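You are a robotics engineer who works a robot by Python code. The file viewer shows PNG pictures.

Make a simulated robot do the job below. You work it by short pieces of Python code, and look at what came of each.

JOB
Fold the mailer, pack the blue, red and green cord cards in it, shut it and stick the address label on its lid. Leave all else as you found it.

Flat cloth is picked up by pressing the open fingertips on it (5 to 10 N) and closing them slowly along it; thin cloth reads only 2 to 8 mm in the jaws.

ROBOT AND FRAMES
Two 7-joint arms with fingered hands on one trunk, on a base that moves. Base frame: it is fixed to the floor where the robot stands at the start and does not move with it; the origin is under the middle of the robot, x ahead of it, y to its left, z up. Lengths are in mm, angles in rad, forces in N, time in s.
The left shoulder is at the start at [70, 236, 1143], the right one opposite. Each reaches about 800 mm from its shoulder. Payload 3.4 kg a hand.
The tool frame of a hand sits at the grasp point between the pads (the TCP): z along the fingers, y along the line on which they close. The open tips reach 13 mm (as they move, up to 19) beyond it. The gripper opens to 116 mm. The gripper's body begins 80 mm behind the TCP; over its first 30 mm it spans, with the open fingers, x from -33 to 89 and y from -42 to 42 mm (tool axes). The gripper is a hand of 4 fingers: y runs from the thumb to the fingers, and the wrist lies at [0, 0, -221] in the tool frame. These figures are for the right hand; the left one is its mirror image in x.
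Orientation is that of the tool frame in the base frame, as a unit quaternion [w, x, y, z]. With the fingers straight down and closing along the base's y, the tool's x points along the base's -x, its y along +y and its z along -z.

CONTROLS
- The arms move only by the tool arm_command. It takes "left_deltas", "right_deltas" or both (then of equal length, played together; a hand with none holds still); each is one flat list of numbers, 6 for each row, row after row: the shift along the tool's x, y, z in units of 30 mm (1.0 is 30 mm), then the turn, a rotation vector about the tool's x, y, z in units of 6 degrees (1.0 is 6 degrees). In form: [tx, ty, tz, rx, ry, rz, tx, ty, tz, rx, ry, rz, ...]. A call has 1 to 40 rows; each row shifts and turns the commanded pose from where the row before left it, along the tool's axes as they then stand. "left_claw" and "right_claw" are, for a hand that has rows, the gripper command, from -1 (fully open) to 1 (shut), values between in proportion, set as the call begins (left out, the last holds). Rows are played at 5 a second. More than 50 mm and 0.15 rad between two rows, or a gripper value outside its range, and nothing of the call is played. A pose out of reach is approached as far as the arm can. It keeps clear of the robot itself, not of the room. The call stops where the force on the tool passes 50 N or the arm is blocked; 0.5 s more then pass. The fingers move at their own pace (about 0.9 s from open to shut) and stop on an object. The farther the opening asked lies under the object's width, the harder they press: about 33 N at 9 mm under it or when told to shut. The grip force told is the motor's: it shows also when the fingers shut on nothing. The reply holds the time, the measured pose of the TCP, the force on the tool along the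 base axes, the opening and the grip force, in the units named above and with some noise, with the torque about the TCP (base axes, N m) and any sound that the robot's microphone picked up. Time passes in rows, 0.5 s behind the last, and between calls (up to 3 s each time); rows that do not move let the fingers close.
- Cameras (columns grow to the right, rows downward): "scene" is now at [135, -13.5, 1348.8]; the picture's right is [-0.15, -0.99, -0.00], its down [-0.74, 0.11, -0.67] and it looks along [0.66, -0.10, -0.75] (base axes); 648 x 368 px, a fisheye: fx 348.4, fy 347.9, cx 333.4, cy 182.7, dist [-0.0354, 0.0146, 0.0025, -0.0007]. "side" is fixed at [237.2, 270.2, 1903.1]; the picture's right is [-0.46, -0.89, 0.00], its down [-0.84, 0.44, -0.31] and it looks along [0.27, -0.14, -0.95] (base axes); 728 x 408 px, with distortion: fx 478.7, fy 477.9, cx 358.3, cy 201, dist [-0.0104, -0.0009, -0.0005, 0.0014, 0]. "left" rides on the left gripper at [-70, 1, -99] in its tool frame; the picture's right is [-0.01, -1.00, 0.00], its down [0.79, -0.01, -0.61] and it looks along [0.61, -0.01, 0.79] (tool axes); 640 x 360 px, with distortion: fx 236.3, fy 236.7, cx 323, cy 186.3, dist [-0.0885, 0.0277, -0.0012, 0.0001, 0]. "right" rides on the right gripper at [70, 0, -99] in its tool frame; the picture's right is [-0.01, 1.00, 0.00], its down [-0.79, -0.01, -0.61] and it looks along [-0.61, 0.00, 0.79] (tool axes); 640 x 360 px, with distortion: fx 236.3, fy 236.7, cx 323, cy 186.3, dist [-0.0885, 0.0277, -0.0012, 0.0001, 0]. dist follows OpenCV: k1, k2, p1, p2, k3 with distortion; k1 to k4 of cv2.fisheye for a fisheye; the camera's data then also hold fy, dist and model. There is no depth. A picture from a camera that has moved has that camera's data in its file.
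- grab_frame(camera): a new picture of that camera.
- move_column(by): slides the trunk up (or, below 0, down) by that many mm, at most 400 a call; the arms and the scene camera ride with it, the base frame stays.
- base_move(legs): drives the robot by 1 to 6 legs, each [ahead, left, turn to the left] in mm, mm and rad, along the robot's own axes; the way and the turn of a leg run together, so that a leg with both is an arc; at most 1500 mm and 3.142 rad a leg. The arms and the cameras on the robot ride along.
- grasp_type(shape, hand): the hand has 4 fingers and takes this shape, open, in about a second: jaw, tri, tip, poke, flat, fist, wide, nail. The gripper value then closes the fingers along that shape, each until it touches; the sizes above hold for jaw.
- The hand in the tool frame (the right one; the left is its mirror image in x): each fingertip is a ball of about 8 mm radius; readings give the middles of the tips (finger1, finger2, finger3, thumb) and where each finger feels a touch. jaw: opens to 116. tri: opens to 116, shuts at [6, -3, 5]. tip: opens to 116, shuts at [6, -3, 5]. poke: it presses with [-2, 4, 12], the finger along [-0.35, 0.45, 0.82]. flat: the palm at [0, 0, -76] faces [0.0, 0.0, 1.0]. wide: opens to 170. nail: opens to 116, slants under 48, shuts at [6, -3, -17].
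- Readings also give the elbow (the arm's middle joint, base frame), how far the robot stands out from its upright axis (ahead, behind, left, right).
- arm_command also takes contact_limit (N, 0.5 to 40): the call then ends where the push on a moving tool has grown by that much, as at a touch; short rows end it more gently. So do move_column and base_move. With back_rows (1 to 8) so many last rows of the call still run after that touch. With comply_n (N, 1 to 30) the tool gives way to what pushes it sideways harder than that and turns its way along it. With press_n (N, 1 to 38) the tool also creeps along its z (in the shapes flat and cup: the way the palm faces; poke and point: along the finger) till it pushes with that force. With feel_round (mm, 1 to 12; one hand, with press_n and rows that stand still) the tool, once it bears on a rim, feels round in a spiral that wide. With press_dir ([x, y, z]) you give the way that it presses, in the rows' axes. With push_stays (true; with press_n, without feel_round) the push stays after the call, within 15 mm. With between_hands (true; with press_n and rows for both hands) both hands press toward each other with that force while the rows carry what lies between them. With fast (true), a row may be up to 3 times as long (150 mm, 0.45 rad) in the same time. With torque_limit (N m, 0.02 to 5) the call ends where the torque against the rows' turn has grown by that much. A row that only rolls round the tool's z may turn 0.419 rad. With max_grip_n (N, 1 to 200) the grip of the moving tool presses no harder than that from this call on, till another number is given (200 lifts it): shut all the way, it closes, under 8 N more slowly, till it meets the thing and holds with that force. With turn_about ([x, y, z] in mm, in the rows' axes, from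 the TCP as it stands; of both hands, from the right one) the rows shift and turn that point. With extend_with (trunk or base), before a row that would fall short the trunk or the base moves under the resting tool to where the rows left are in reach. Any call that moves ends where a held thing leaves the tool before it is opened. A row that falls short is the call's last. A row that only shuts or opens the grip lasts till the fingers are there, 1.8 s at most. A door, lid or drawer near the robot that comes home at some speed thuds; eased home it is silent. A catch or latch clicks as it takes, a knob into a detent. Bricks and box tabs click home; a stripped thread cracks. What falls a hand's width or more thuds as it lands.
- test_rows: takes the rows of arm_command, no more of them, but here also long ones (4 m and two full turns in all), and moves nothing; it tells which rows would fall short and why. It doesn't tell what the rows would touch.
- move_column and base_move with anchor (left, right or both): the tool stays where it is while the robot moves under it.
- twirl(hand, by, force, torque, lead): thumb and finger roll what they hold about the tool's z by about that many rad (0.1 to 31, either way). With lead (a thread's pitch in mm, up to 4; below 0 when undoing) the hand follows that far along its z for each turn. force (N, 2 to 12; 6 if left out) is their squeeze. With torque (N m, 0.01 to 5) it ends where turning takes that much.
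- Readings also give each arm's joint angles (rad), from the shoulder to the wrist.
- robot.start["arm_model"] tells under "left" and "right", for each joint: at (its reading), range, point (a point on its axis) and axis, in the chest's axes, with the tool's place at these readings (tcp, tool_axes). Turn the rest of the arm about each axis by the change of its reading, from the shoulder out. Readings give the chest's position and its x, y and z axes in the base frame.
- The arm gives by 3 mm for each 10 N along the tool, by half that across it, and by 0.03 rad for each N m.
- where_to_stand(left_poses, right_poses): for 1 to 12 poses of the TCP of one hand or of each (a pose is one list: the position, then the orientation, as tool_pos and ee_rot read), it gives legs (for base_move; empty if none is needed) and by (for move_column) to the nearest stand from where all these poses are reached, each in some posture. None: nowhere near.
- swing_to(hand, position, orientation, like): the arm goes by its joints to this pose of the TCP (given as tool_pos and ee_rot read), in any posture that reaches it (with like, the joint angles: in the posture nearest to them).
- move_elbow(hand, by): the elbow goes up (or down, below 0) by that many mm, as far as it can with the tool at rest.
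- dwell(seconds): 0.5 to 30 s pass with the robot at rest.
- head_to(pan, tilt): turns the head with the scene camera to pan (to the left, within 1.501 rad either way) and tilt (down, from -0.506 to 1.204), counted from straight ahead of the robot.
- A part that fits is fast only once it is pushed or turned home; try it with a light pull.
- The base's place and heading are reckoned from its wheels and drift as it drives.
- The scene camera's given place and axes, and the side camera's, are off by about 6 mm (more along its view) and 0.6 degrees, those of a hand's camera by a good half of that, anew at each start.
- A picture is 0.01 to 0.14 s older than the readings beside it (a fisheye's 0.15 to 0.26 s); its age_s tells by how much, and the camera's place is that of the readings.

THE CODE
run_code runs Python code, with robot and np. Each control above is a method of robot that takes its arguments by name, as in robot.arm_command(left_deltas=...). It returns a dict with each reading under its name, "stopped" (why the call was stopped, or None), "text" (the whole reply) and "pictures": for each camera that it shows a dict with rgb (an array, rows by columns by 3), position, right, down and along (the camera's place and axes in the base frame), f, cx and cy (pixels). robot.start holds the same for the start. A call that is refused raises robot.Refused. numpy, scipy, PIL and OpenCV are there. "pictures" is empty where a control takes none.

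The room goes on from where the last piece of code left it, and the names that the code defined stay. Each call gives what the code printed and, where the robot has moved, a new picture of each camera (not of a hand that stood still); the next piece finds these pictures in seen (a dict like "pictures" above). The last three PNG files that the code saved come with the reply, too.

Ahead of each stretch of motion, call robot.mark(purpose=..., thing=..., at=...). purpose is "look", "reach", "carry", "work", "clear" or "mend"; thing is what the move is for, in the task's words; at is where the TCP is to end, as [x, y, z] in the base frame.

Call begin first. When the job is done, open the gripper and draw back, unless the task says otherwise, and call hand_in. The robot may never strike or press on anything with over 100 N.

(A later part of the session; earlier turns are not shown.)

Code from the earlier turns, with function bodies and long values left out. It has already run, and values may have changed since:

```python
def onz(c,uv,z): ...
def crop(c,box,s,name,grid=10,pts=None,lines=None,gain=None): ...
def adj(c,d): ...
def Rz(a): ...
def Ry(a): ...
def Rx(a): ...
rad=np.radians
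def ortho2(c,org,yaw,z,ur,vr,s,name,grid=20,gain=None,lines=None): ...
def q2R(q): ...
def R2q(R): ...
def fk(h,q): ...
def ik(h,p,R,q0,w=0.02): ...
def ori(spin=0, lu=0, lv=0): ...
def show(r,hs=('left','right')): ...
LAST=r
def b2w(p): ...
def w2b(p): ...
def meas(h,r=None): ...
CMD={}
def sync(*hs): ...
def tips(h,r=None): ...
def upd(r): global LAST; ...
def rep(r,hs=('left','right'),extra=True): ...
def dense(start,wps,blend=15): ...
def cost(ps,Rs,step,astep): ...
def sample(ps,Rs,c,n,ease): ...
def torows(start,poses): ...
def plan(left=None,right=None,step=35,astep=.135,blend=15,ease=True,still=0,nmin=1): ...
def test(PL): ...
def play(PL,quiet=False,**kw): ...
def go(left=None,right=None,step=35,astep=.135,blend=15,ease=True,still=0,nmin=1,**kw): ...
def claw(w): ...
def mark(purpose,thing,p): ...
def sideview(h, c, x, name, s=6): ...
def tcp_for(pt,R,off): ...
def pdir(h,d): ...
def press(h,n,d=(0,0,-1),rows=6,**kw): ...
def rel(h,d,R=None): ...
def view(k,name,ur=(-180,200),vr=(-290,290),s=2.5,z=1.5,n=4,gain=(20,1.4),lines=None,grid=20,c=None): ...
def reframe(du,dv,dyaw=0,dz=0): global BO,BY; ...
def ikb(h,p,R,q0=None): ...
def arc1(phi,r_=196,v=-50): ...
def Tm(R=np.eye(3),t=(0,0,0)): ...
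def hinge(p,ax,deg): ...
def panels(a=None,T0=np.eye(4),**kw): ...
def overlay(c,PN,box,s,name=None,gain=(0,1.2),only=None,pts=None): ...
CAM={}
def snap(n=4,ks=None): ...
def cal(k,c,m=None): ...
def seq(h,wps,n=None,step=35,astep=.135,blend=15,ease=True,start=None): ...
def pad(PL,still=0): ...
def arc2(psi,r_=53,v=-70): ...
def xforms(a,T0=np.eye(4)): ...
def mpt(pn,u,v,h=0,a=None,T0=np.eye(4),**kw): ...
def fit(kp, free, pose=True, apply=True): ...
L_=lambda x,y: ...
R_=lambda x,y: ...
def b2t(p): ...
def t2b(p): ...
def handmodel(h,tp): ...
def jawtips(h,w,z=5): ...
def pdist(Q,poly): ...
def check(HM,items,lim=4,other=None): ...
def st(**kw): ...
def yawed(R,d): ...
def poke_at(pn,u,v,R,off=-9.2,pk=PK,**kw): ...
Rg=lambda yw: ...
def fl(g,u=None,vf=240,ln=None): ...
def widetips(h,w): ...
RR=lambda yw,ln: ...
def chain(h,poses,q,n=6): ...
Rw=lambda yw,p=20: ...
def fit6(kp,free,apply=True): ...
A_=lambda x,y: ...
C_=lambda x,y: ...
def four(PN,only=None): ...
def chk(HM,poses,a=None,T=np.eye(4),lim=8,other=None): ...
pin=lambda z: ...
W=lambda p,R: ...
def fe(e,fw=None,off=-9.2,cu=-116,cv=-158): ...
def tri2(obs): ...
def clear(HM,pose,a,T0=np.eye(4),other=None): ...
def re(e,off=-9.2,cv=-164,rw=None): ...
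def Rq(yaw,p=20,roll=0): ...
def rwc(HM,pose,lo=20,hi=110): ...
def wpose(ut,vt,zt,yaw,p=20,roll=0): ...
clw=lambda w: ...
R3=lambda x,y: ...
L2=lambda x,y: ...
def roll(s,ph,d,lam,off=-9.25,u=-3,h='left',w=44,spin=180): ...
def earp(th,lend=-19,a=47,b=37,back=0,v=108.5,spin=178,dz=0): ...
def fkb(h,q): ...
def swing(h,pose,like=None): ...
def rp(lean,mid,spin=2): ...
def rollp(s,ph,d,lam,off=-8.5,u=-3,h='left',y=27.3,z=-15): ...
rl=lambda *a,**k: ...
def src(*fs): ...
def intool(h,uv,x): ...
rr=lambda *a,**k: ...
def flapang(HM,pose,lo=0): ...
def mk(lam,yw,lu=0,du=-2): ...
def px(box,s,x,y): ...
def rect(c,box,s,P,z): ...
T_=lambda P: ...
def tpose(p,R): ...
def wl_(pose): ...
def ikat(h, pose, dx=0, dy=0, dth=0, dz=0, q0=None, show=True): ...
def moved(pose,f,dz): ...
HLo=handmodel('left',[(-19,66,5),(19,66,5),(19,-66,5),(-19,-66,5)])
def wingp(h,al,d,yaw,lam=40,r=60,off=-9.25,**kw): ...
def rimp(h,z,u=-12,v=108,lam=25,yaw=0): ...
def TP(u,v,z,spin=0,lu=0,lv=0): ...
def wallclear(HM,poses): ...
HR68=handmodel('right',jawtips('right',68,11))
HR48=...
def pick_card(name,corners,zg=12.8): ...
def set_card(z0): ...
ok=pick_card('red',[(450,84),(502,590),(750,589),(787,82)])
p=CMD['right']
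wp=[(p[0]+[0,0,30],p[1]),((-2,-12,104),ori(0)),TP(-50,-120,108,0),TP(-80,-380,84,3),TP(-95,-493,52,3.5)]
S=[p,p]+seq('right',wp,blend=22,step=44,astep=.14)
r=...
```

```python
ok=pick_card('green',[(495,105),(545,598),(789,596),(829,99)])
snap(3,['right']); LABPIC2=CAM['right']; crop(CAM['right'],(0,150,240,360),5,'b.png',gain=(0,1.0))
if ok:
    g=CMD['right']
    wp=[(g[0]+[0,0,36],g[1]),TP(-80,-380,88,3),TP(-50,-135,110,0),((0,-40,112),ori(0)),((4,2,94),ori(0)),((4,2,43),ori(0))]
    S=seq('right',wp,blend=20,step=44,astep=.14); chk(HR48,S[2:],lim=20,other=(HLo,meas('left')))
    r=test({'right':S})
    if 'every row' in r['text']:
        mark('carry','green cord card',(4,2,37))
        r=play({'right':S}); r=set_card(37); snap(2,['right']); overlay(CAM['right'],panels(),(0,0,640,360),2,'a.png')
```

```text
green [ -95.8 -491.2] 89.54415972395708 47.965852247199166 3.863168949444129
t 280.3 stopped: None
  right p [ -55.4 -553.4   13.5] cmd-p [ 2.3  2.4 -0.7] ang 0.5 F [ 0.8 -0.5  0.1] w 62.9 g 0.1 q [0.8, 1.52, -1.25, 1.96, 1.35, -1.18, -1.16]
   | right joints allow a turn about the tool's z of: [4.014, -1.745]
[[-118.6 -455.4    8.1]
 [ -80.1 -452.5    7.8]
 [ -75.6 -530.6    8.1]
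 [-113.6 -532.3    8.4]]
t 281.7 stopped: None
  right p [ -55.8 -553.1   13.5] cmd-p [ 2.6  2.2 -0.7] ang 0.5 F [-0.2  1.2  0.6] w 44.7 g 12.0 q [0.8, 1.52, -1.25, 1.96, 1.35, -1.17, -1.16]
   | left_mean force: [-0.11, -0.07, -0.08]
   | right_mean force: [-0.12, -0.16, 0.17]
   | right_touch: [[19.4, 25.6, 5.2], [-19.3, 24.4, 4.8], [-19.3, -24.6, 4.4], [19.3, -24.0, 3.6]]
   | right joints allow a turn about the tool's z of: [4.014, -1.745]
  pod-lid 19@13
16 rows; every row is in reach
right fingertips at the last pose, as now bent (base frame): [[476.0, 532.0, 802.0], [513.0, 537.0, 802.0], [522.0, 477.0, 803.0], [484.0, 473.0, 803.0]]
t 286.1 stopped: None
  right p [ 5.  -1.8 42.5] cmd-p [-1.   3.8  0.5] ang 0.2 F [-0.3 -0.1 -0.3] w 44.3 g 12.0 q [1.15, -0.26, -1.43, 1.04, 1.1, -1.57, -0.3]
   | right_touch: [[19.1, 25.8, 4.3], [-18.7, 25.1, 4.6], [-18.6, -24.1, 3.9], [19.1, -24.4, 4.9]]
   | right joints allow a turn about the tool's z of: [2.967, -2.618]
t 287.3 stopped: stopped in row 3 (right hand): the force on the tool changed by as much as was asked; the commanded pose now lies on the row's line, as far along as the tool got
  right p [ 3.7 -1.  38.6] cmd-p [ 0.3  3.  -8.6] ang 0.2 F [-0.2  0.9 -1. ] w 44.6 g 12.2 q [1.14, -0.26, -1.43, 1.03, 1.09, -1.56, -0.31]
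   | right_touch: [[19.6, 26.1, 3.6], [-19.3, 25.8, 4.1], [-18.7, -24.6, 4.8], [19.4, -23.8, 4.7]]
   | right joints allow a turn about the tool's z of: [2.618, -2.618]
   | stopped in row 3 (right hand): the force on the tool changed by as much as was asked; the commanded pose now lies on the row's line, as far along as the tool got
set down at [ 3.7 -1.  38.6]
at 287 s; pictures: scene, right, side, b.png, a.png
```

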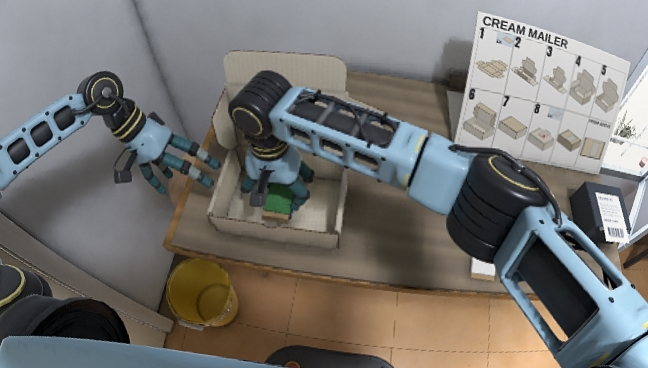

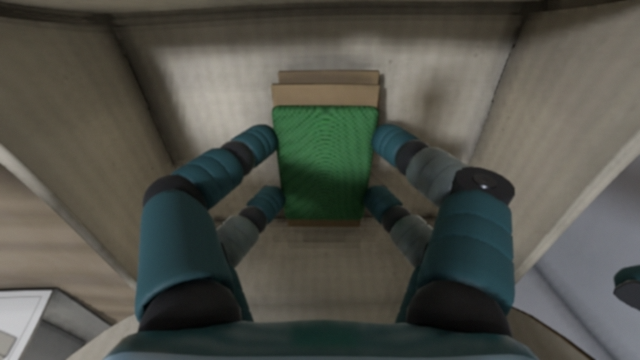

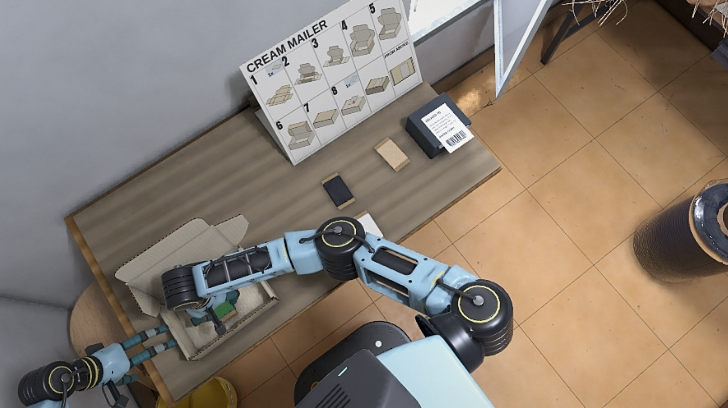

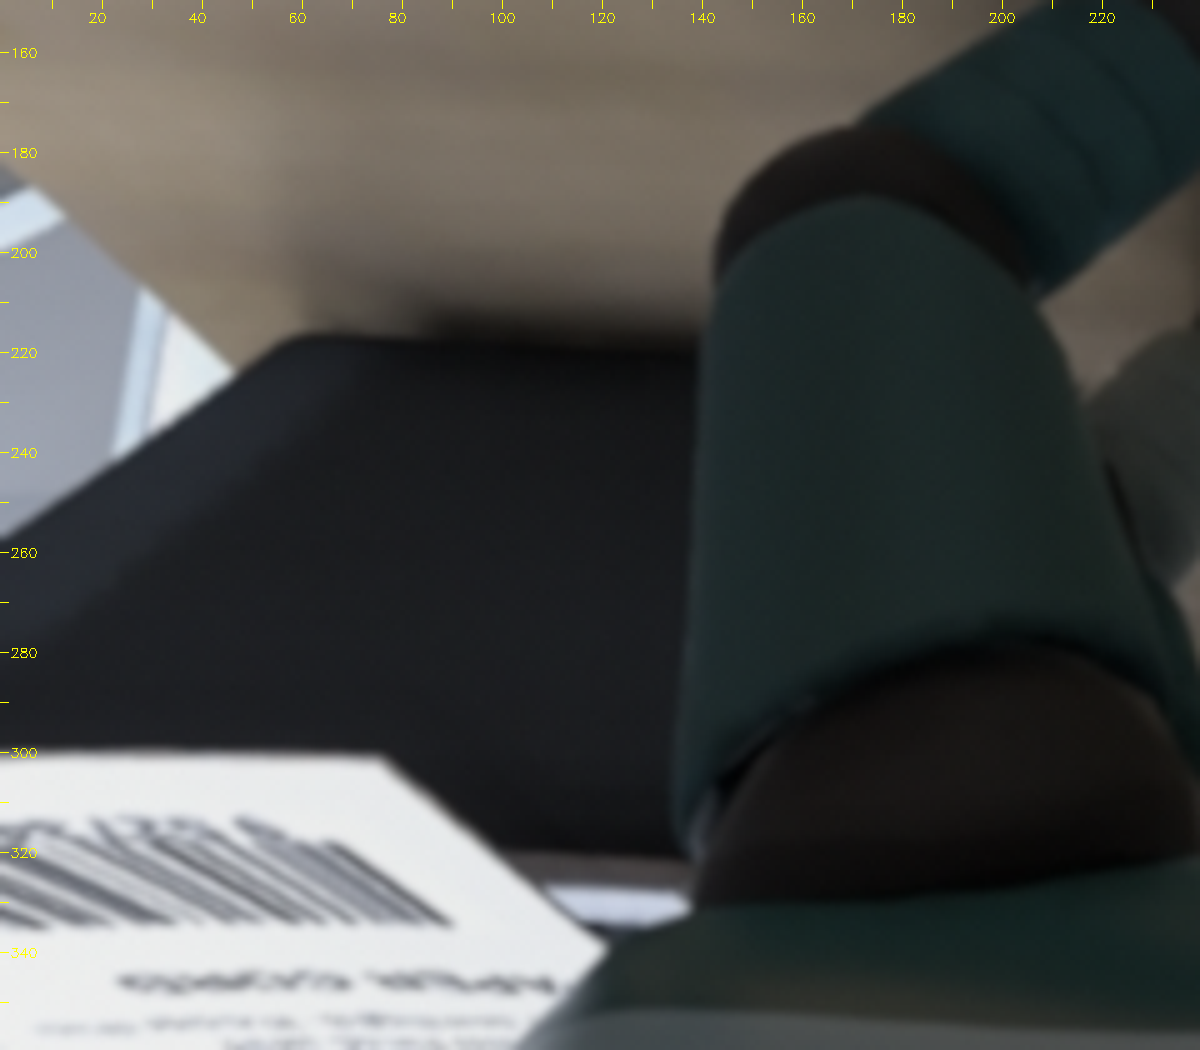

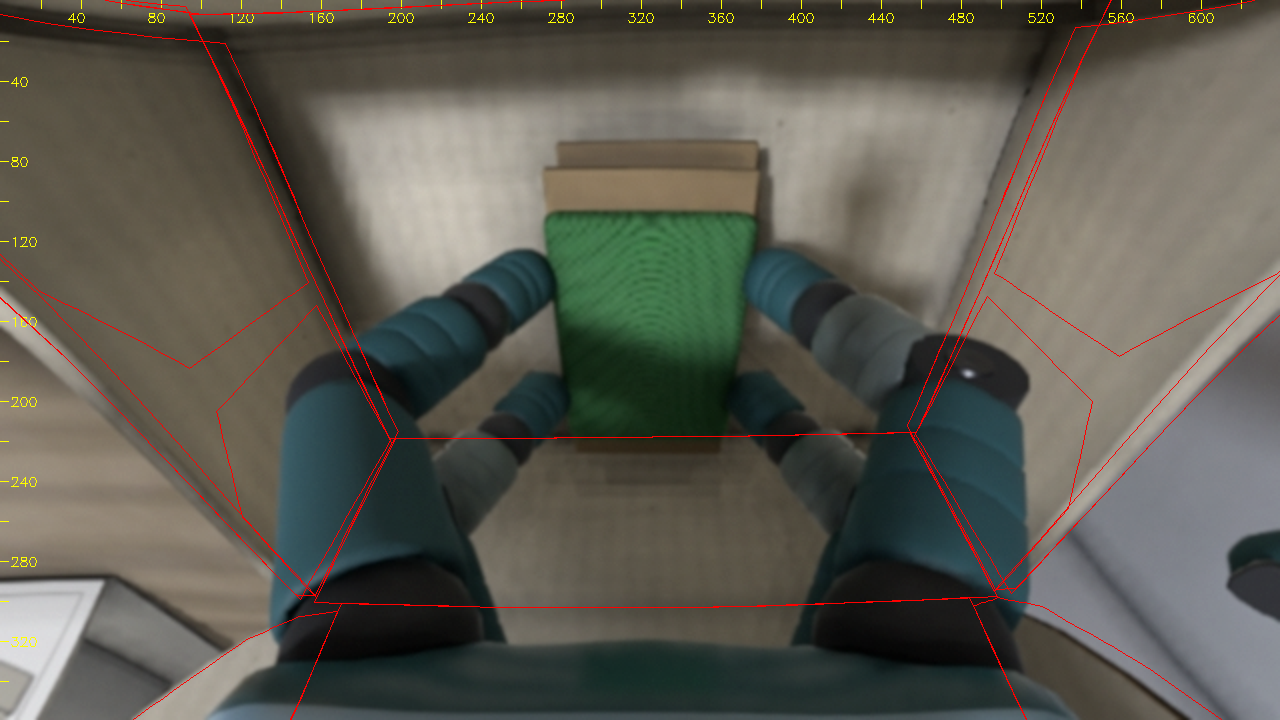

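```python
snap(3)
crop(CAM['left'],(150,10,330,260),5,'a.png',gain=(10,1.8))
crop(CAM['right'],(480,100,640,340),5,'b.png',gain=(10,1.8))
print(tips('left'))
four(panels()) if False else None
overlay(CAM['scene'],panels(),(180,30,420,270),5,'c.png');
```

```text
[[-31.2 108.   99.7]
 [  6.4 108.3  98.7]
 [  7.3 227.7  43.8]
 [-31.2 228.1  44.7]]
at 287 s; pictures: a.png, b.png, c.png
```

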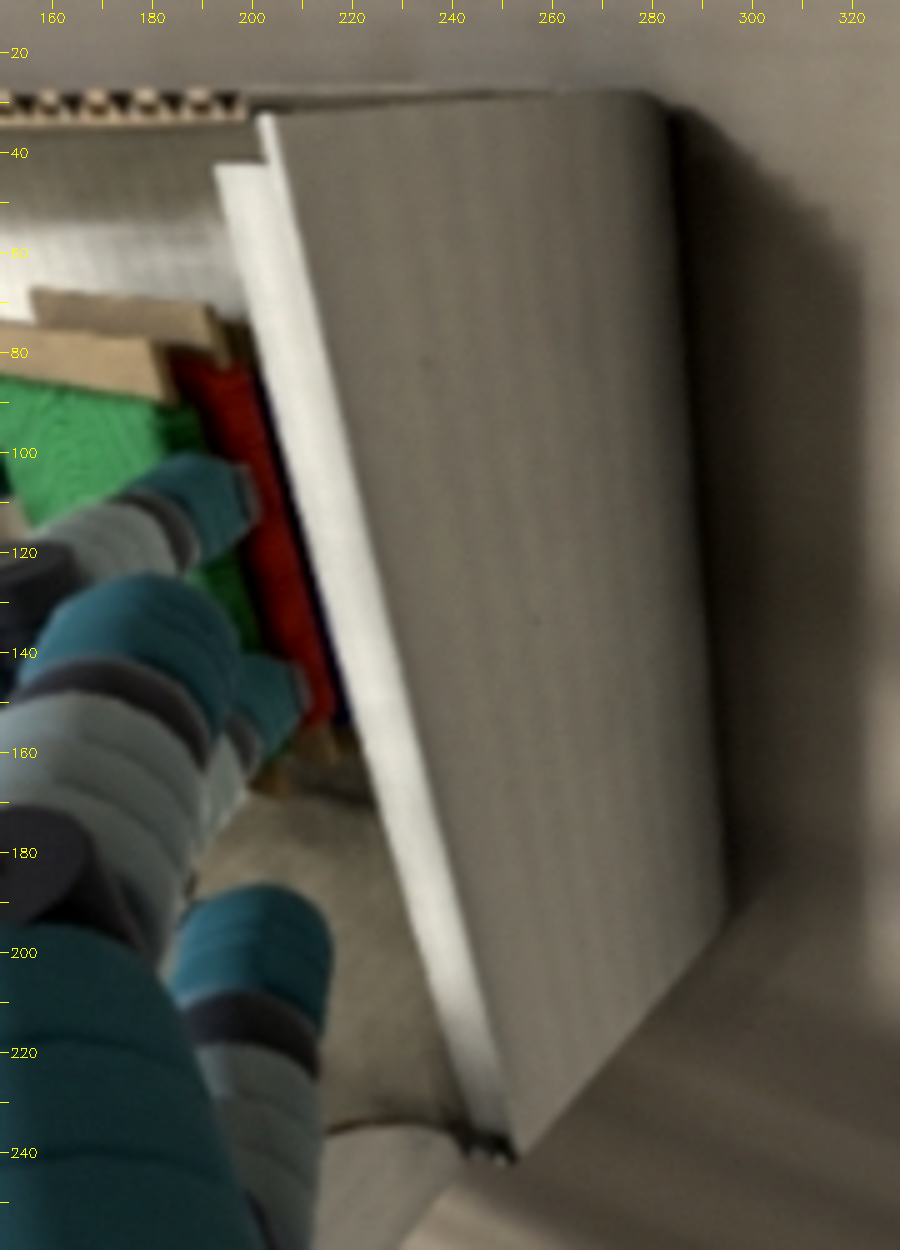

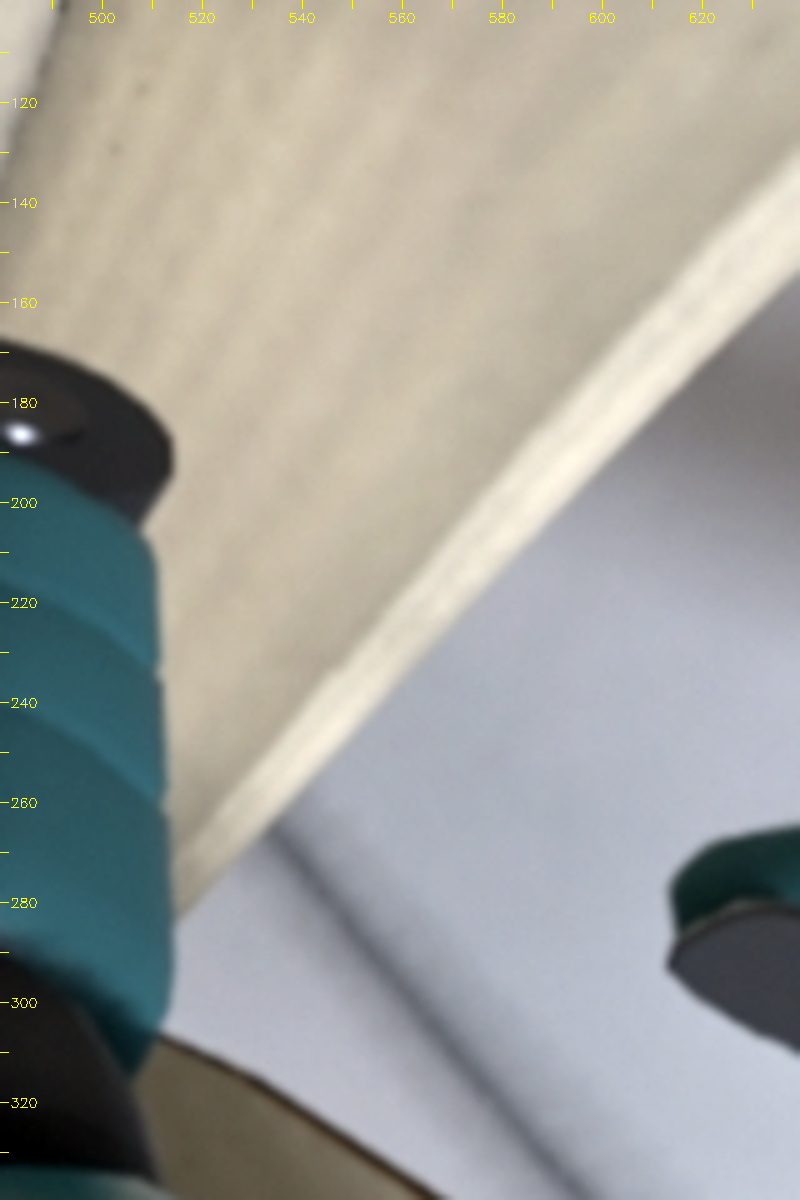

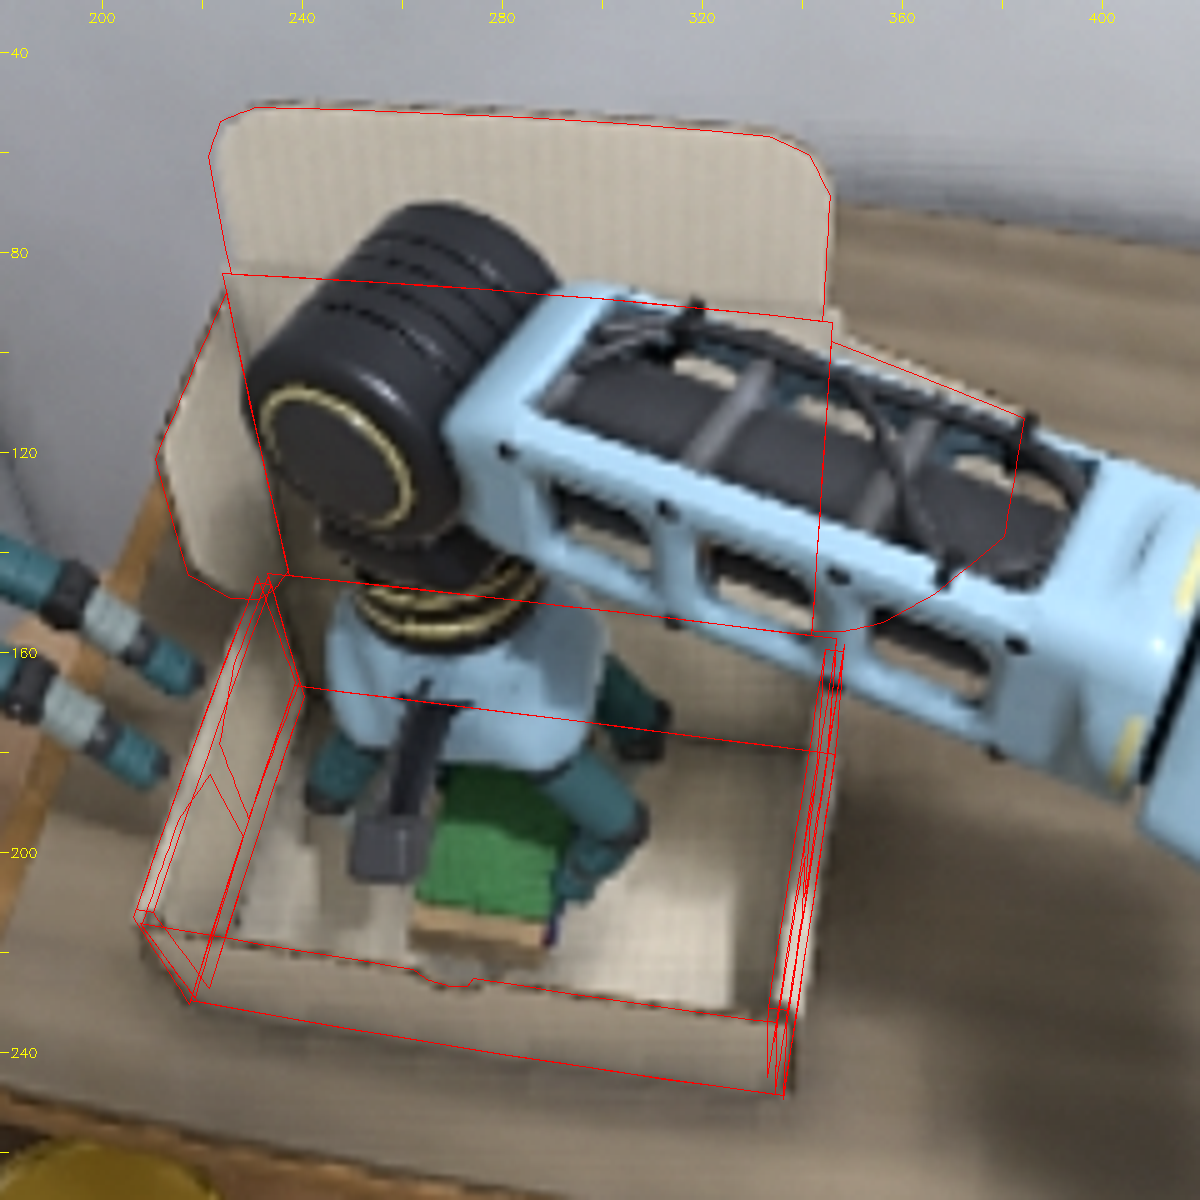

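```python
for z in (72,74,76):
    print(z,'L inner',[np.round(w2b(onz(CAM['left'],px((150,10),5,*p),764+z))[0][:2],1).tolist() for p in [(215,167),(340,668),(470,1135)]],'outer',[np.round(w2b(onz(CAM['left'],px((150,10),5,*p),764+z))[0][:2],1).tolist() for p in [(272,115),(398,668),(515,1135)]])
    print(z,'R inner',[np.round(w2b(onz(CAM['right'],px((480,100),5,*p),764+z))[0][:2],1).tolist() for p in [(795,155),(400,600),(180,865)]],'outer',[np.round(w2b(onz(CAM['right'],px((480,100),5,*p),764+z))[0][:2],1).tolist() for p in [(795,275),(440,635),(180,915)]])
def tuckp(al,d=38.5,v=-80,pitch=18,**kw):
    a=st(tuck=al,**kw); X=xforms(a)['tuck']; ex=X[:3,0]; ev=X[:3,1]; c_,s_=np.cos(rad(pitch)),np.sin(rad(pitch))
    z=ev*c_-ex*s_; x=ex*c_+ev*s_; R=np.c_[x,np.cross(z,x),z]
    return (tcp_for(mpt('tuck',279.5+d,v,0,a),R,(0,0,5)),R),a
HR2=handmodel('right',jawtips('right',2.5,5)); HR40=handmodel('right',jawtips('right',40,5))
for al in (0,40,80,100,112):
    ps,a=tuckp(al); print(al,ps[0]); chk(HR2,[ps],a=a,lim=12)
pre=tuckp(0,v=-122)[0]; print(pre)
wp=[((3,-1,66),ori(0)),((-4,-15,108),ori(0)),((-8,-130,132),ori(-8,0,-12)),((10,-185,190),ori(-45,0,-42)),((70,-165,240),ori(-85,0,-66)),pre,tuckp(0,v=-104)[0]]
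S=seq('right',wp,blend=18,step=42,astep=.14); chk(HR68,S[1:9],lim=25); chk(HR40,S[8:],lim=25)
St=seq('right',[tuckp(0)[0]]+[tuckp(a)[0] for a in range(10,115,10)],start=S[-1],astep=.14,blend=2)
r=test({'right':S+St})
q=chain('right',[('w%d'%i,p) for i,p in enumerate(wp)]+[(str(a),tuckp(a)[0]) for a in (0,40,80,112)],np.array(LAST['right_joint angles']))
```

```text
72 L inner [[-68.9, 95.2], [-12.0, 94.6], [77.3, 94.4]] outer [[-73.6, 105.1], [-14.1, 105.2], [71.8, 105.4]]
72 R inner [[-35.8, 99.5], [4.3, 100.3], [44.3, 101.3]] outer [[-27.1, 107.1], [8.9, 106.9], [54.7, 106.7]]
74 L inner [[-69.1, 97.6], [-13.4, 97.1], [74.0, 96.9]] outer [[-73.7, 107.3], [-15.5, 107.4], [68.7, 107.6]]
74 R inner [[-36.7, 96.5], [2.2, 97.3], [41.0, 98.2]] outer [[-28.3, 103.8], [6.6, 103.7], [51.0, 103.5]]
76 L inner [[-69.4, 100.1], [-14.8, 99.5], [70.7, 99.3]] outer [[-73.8, 109.5], [-16.9, 109.6], [65.5, 109.8]]
76 R inner [[-37.7, 93.5], [0.0, 94.2], [37.7, 95.1]] outer [[-29.4, 100.6], [4.3, 100.5], [47.4, 100.2]]
0 [ 96.  -84.8 247.8]
  f2t-tuck 0@0; f3t-tuck 0@0; f0t-tuck 0@0; f1t-tuck 0@0; f3m-tuck 9@0; f0m-tuck 9@0; f2m-tuck 9@0; f1m-tuck 9@0
40 [ 69.3 -84.8 241.4]
  f0t-tuck 0@0; f1t-tuck 0@0; f2t-tuck 0@0; f3t-tuck 0@0; f0m-tuck 9@0; f3m-tuck 9@0; f1m-tuck 9@0; f2m-tuck 9@0
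80 [ 53.1 -84.8 219.4]
  f2t-tuck 0@0; f0t-tuck 0@0; f3t-tuck 0@0; f1t-tuck 0@0; f0m-tuck 9@0; f3m-tuck 9@0; f1m-tuck 9@0; f2m-tuck 9@0
100 [ 51.5 -84.8 205.5]
  f2t-tuck 0@0; f3t-tuck 0@0; f0t-tuck 0@0; f1t-tuck 0@0; f3m-tuck 9@0; f0m-tuck 9@0; f2m-tuck 9@0; f1m-tuck 9@0; f2t-lid 9@0; f2t-wr 10@0; f2m-wr 11@0; f2m-lid 11@0
112 [ 52.9 -84.8 197.3]
  f2t-tuck 0@0; f3t-tuck 0@0; f0t-tuck 0@0; f1t-tuck 0@0; f2p-wr 4@0; f2m-wr 5@0; f2m-lid 5@0; f2t-lid 6@0; f2t-wr 6@0; f3m-tuck 9@0; f0m-tuck 9@0; f2m-tuck 9@0; f1m-tuck 9@0
(array([  96. , -126.8,  247.8]), array([[ 0.1,  1. , -0. ],
       [ 0.3, -0. ,  1. ],
       [ 0.9, -0.1, -0.3]]))
  
  f3t-tuck 20@11; f0t-tuck 20@11; f2t-tuck 22@11; f1t-tuck 22@11; f1t-wr 24@5
36 rows; every row is in reach
right fingertips at the last pose, as now bent (base frame): [[535.0, 434.0, 988.0], [571.0, 428.0, 996.0], [585.0, 431.0, 937.0], [549.0, 436.0, 929.0]]
w0 [1.23, -0.25, -1.46, 1.08, 1.19, -1.58, -0.27] err 0.0 0.0 elbow [-104.9 -286.1  296.5] margin 0.16
w1 [1.45, -0.16, -1.6, 1.23, 1.46, -1.52, -0.18] err 0.0 0.0 elbow [ -86.3 -308.   347.6] margin 0.24
w2 [1.49, 0.43, -1.58, 1.83, 1.53, -1.34, -0.05] err 0.0 0.0 elbow [ -91.4 -469.1  359.6] margin 0.67
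w3 [1.31, 0.92, -1.35, 1.99, 1.84, -1.02, 0.15] err 0.0 0.0 elbow [-168.1 -580.1  338.1] margin 0.53
w4 [1.1, 0.82, -1.12, 1.71, 2.2, -0.94, 0.44] err 0.0 0.0 elbow [-162.4 -562.1  298.7] margin 0.67
w5 [1.0, 0.59, -0.95, 1.51, 2.13, -1.03, 0.59] err 0.0 0.0 elbow [-140.  -513.3  264.8] margin 0.73
w6 [0.95, 0.51, -0.87, 1.5, 2.01, -1.06, 0.65] err 0.0 0.0 elbow [-137.3 -494.   249.7] margin 0.85
0 [0.93, 0.43, -0.84, 1.48, 1.93, -1.06, 0.69] err 0.0 0.0 elbow [-132.3 -473.6  241.7] margin 0.83
40 [0.73, 0.55, -0.8, 1.82, 1.66, -0.79, 0.25] err 0.0 0.0 elbow [-172.8 -504.3  211.7] margin 0.69
80 [0.48, 0.56, -0.76, 1.94, 1.62, -0.55, -0.55] err 0.0 0.0 elbow [-221.2 -508.3  174.7] margin 0.58
112 [0.25, 0.36, -0.57, 1.81, 1.84, -0.65, -1.54] err 0.0 0.0 elbow [-263.9 -462.4  132.7] margin 0.7
at 287 s; pictures: scene, side
```

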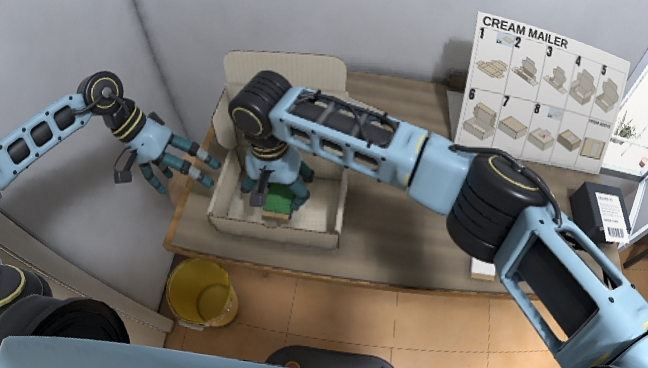

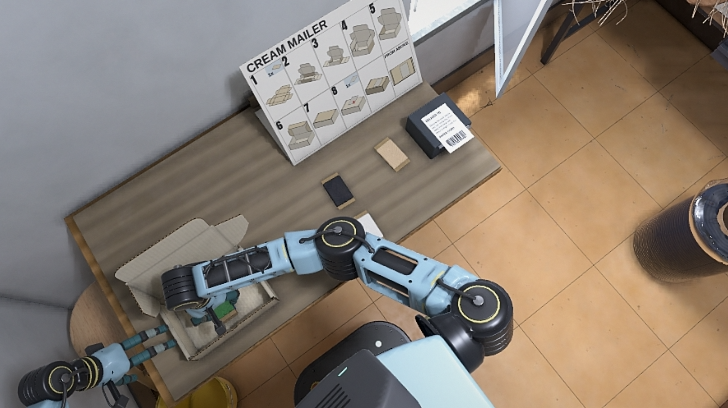

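```python
crop(CAM['right'],(0,100,160,340),5,'b.png',gain=(10,1.8))
im=crop(CAM['right'],(0,0,640,360),2,'a.png',gain=(10,1.6))
```

```text
at 287 s; pictures: b.png, a.png
```

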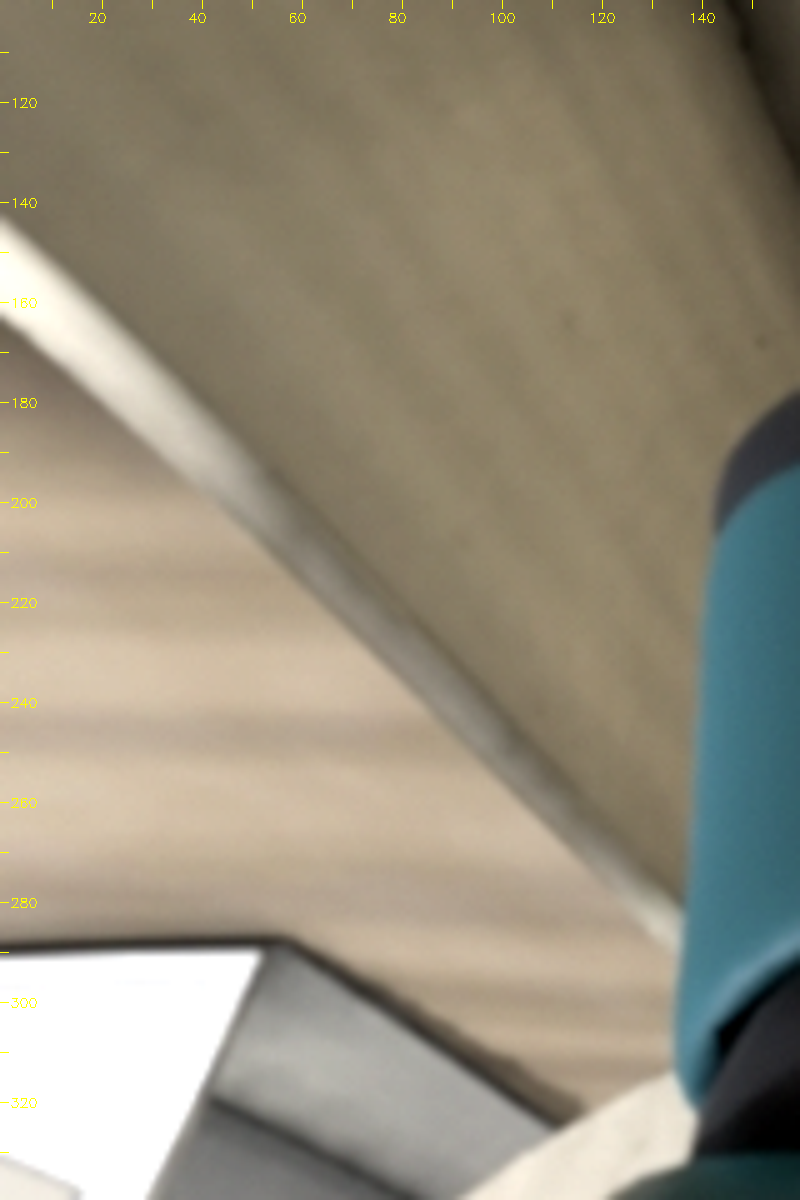

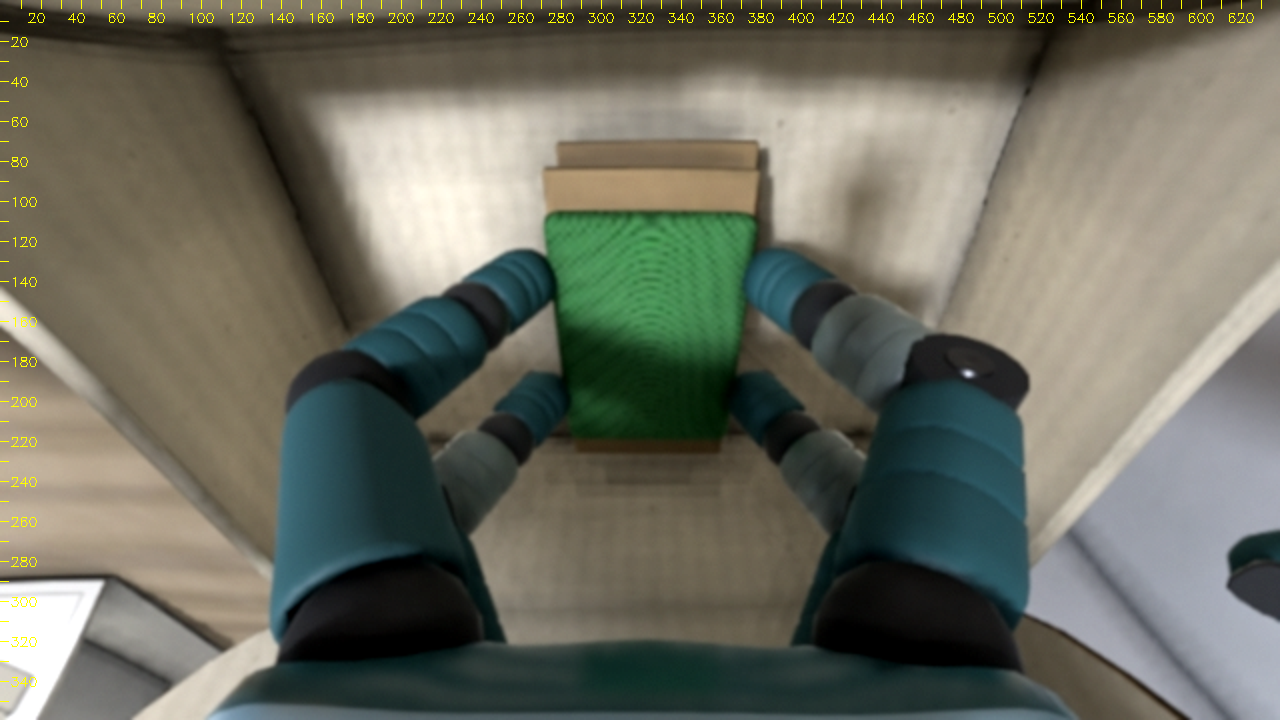

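```python
f_=lambda b,s,P,z:[np.round(w2b(onz(CAM['right'],px(b,s,*p),764+z))[0][:2],1).tolist() for p in P]
for z in (72,73.5):
    print(z,'right rim inner',f_((0,100),5,[(3,218),(400,605),(680,905)],z),'outer',f_((0,100),5,[(3,317),(400,682),(675,950)],z))
print('feet R',f_((0,0),2,[(232,70),(297,215),(345,325)],2.5),'feet L',f_((0,0),2,[(1047,38),(988,195),(945,315)],2.5))
print('rear crease',f_((0,0),2,[(440,438),(855,433)],2.5))
```

```text
72 right rim inner [[-34.4, -106.2], [1.7, -105.5], [48.9, -105.5]] outer [[-27.0, -113.0], [11.7, -112.5], [58.7, -111.5]]
73.5 right rim inner [[-35.2, -103.8], [0.2, -103.2], [46.2, -103.1]] outer [[-27.9, -110.5], [10.0, -110.0], [55.9, -109.0]]
feet R [[-60.4, -105.5], [-23.2, -105.3], [15.3, -105.6]] feet L [[-64.0, 98.3], [-26.0, 99.1], [14.4, 100.6]]
rear crease [[70.1, -87.2], [69.9, 83.2]]
at 287 s; pictures: none, as the robot has not moved
```

```python
reframe(-0.3,-2.9,0.4)
p=CMD['right']; pre=tuckp(0,v=-124)[0]
wp=[(p[0]+[0,0,28],p[1]),((-4,-15,108),ori(0)),((-8,-130,132),ori(-8,0,-12)),((10,-185,190),ori(-45,0,-42)),((70,-165,240),ori(-85,0,-66)),pre]
S=[p,p]+seq('right',wp,blend=18,step=42,astep=.14)
hold=rimp('left',85,u=-14,v=110.5,lam=27)
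Sl=[CMD['left']]*(len(S)-6)+seq('left',[hold],n=6)
PL={'left':Sl,'right':S}; r=test(PL); HR64=handmodel('right',jawtips('right',64,5)); chk(HR64,S[3:],lim=20)
if 'every row' in r['text']:
    mark('reach',"mailer: the lid's tuck",tuckp(0)[0][0])
    r=play(PL,right_claw=claw(60))
    mark('work','mailer: hold it down by its left rim',hold[0]+[0,0,-5])
    r=press('left',18,rows=4,push_stays=True); print(tips('left'),np.array(LAST['left_fingertips']))
    snap(2); four(panels())
```

```text
21 rows; every row is in reach
left fingertips at the last pose, as now bent (base frame): [[445.0, 604.0, 850.0], [483.0, 610.0, 850.0], [465.0, 726.0, 790.0], [428.0, 721.0, 790.0]]
right fingertips at the last pose, as now bent (base frame): [[640.0, 404.0, 1024.0], [637.0, 391.0, 989.0], [578.0, 383.0, 995.0], [581.0, 395.0, 1031.0]]
  
t 292.5 stopped: None
  left p [-13.1 170.6  58.6] cmd-p [-0.9  0.9  0.9] ang 0.3 F [ 0.4 -0.9 -0.7] w 116.1 g 0.1 q [0.74, 1.44, -1.06, 1.86, -1.28, 1.14, 1.83]
  right p [  95.4 -126.4  245.9] cmd-p [ 0.5 -2.4  1.9] ang 0.3 F [ 0.9 -0.   0.1] w 60.2 g 0.1 q [0.81, 0.42, -0.63, 1.5, 1.85, -1.24, 0.68]
   | left joints allow a turn about the tool's z of: [4.712, -1.047]
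   | right joints allow a turn about the tool's z of: [2.443, -3.665]
t 293.9 stopped: None
  left p [-14.2 172.4  46.1] cmd-p [ 0.2 -0.8 13.4] ang 1.0 F [-0.   2.3 11.2] w 116.1 g 0.1 q [0.72, 1.42, -1.07, 1.82, -1.27, 1.11, 1.78]
   | left_mean force: [-0.01, 1.88, 5.36]
   | left_still pressing with: 18
   | left_touch: [[-18.5, 67.6, 8.3], [19.4, 67.8, 7.8], -, -]
   | right_mean force: [-0.25, -0.19, -0.14]
   | left joints allow a turn about the tool's z of: [4.712, -1.222]
[[-33.2 108.9  76.1]
 [  4.8 109.5  76. ]
 [  5.5 227.7  10.8]
 [-33.  228.   11.1]] [[-18.9  70.2   3.3]
 [ 19.1  69.5   3.1]
 [ 19.5 -65.4   5.3]
 [-19.  -65.5   4.8]]
at 294 s; pictures: scene, right, left, side, a.png, b.png, c.png
```

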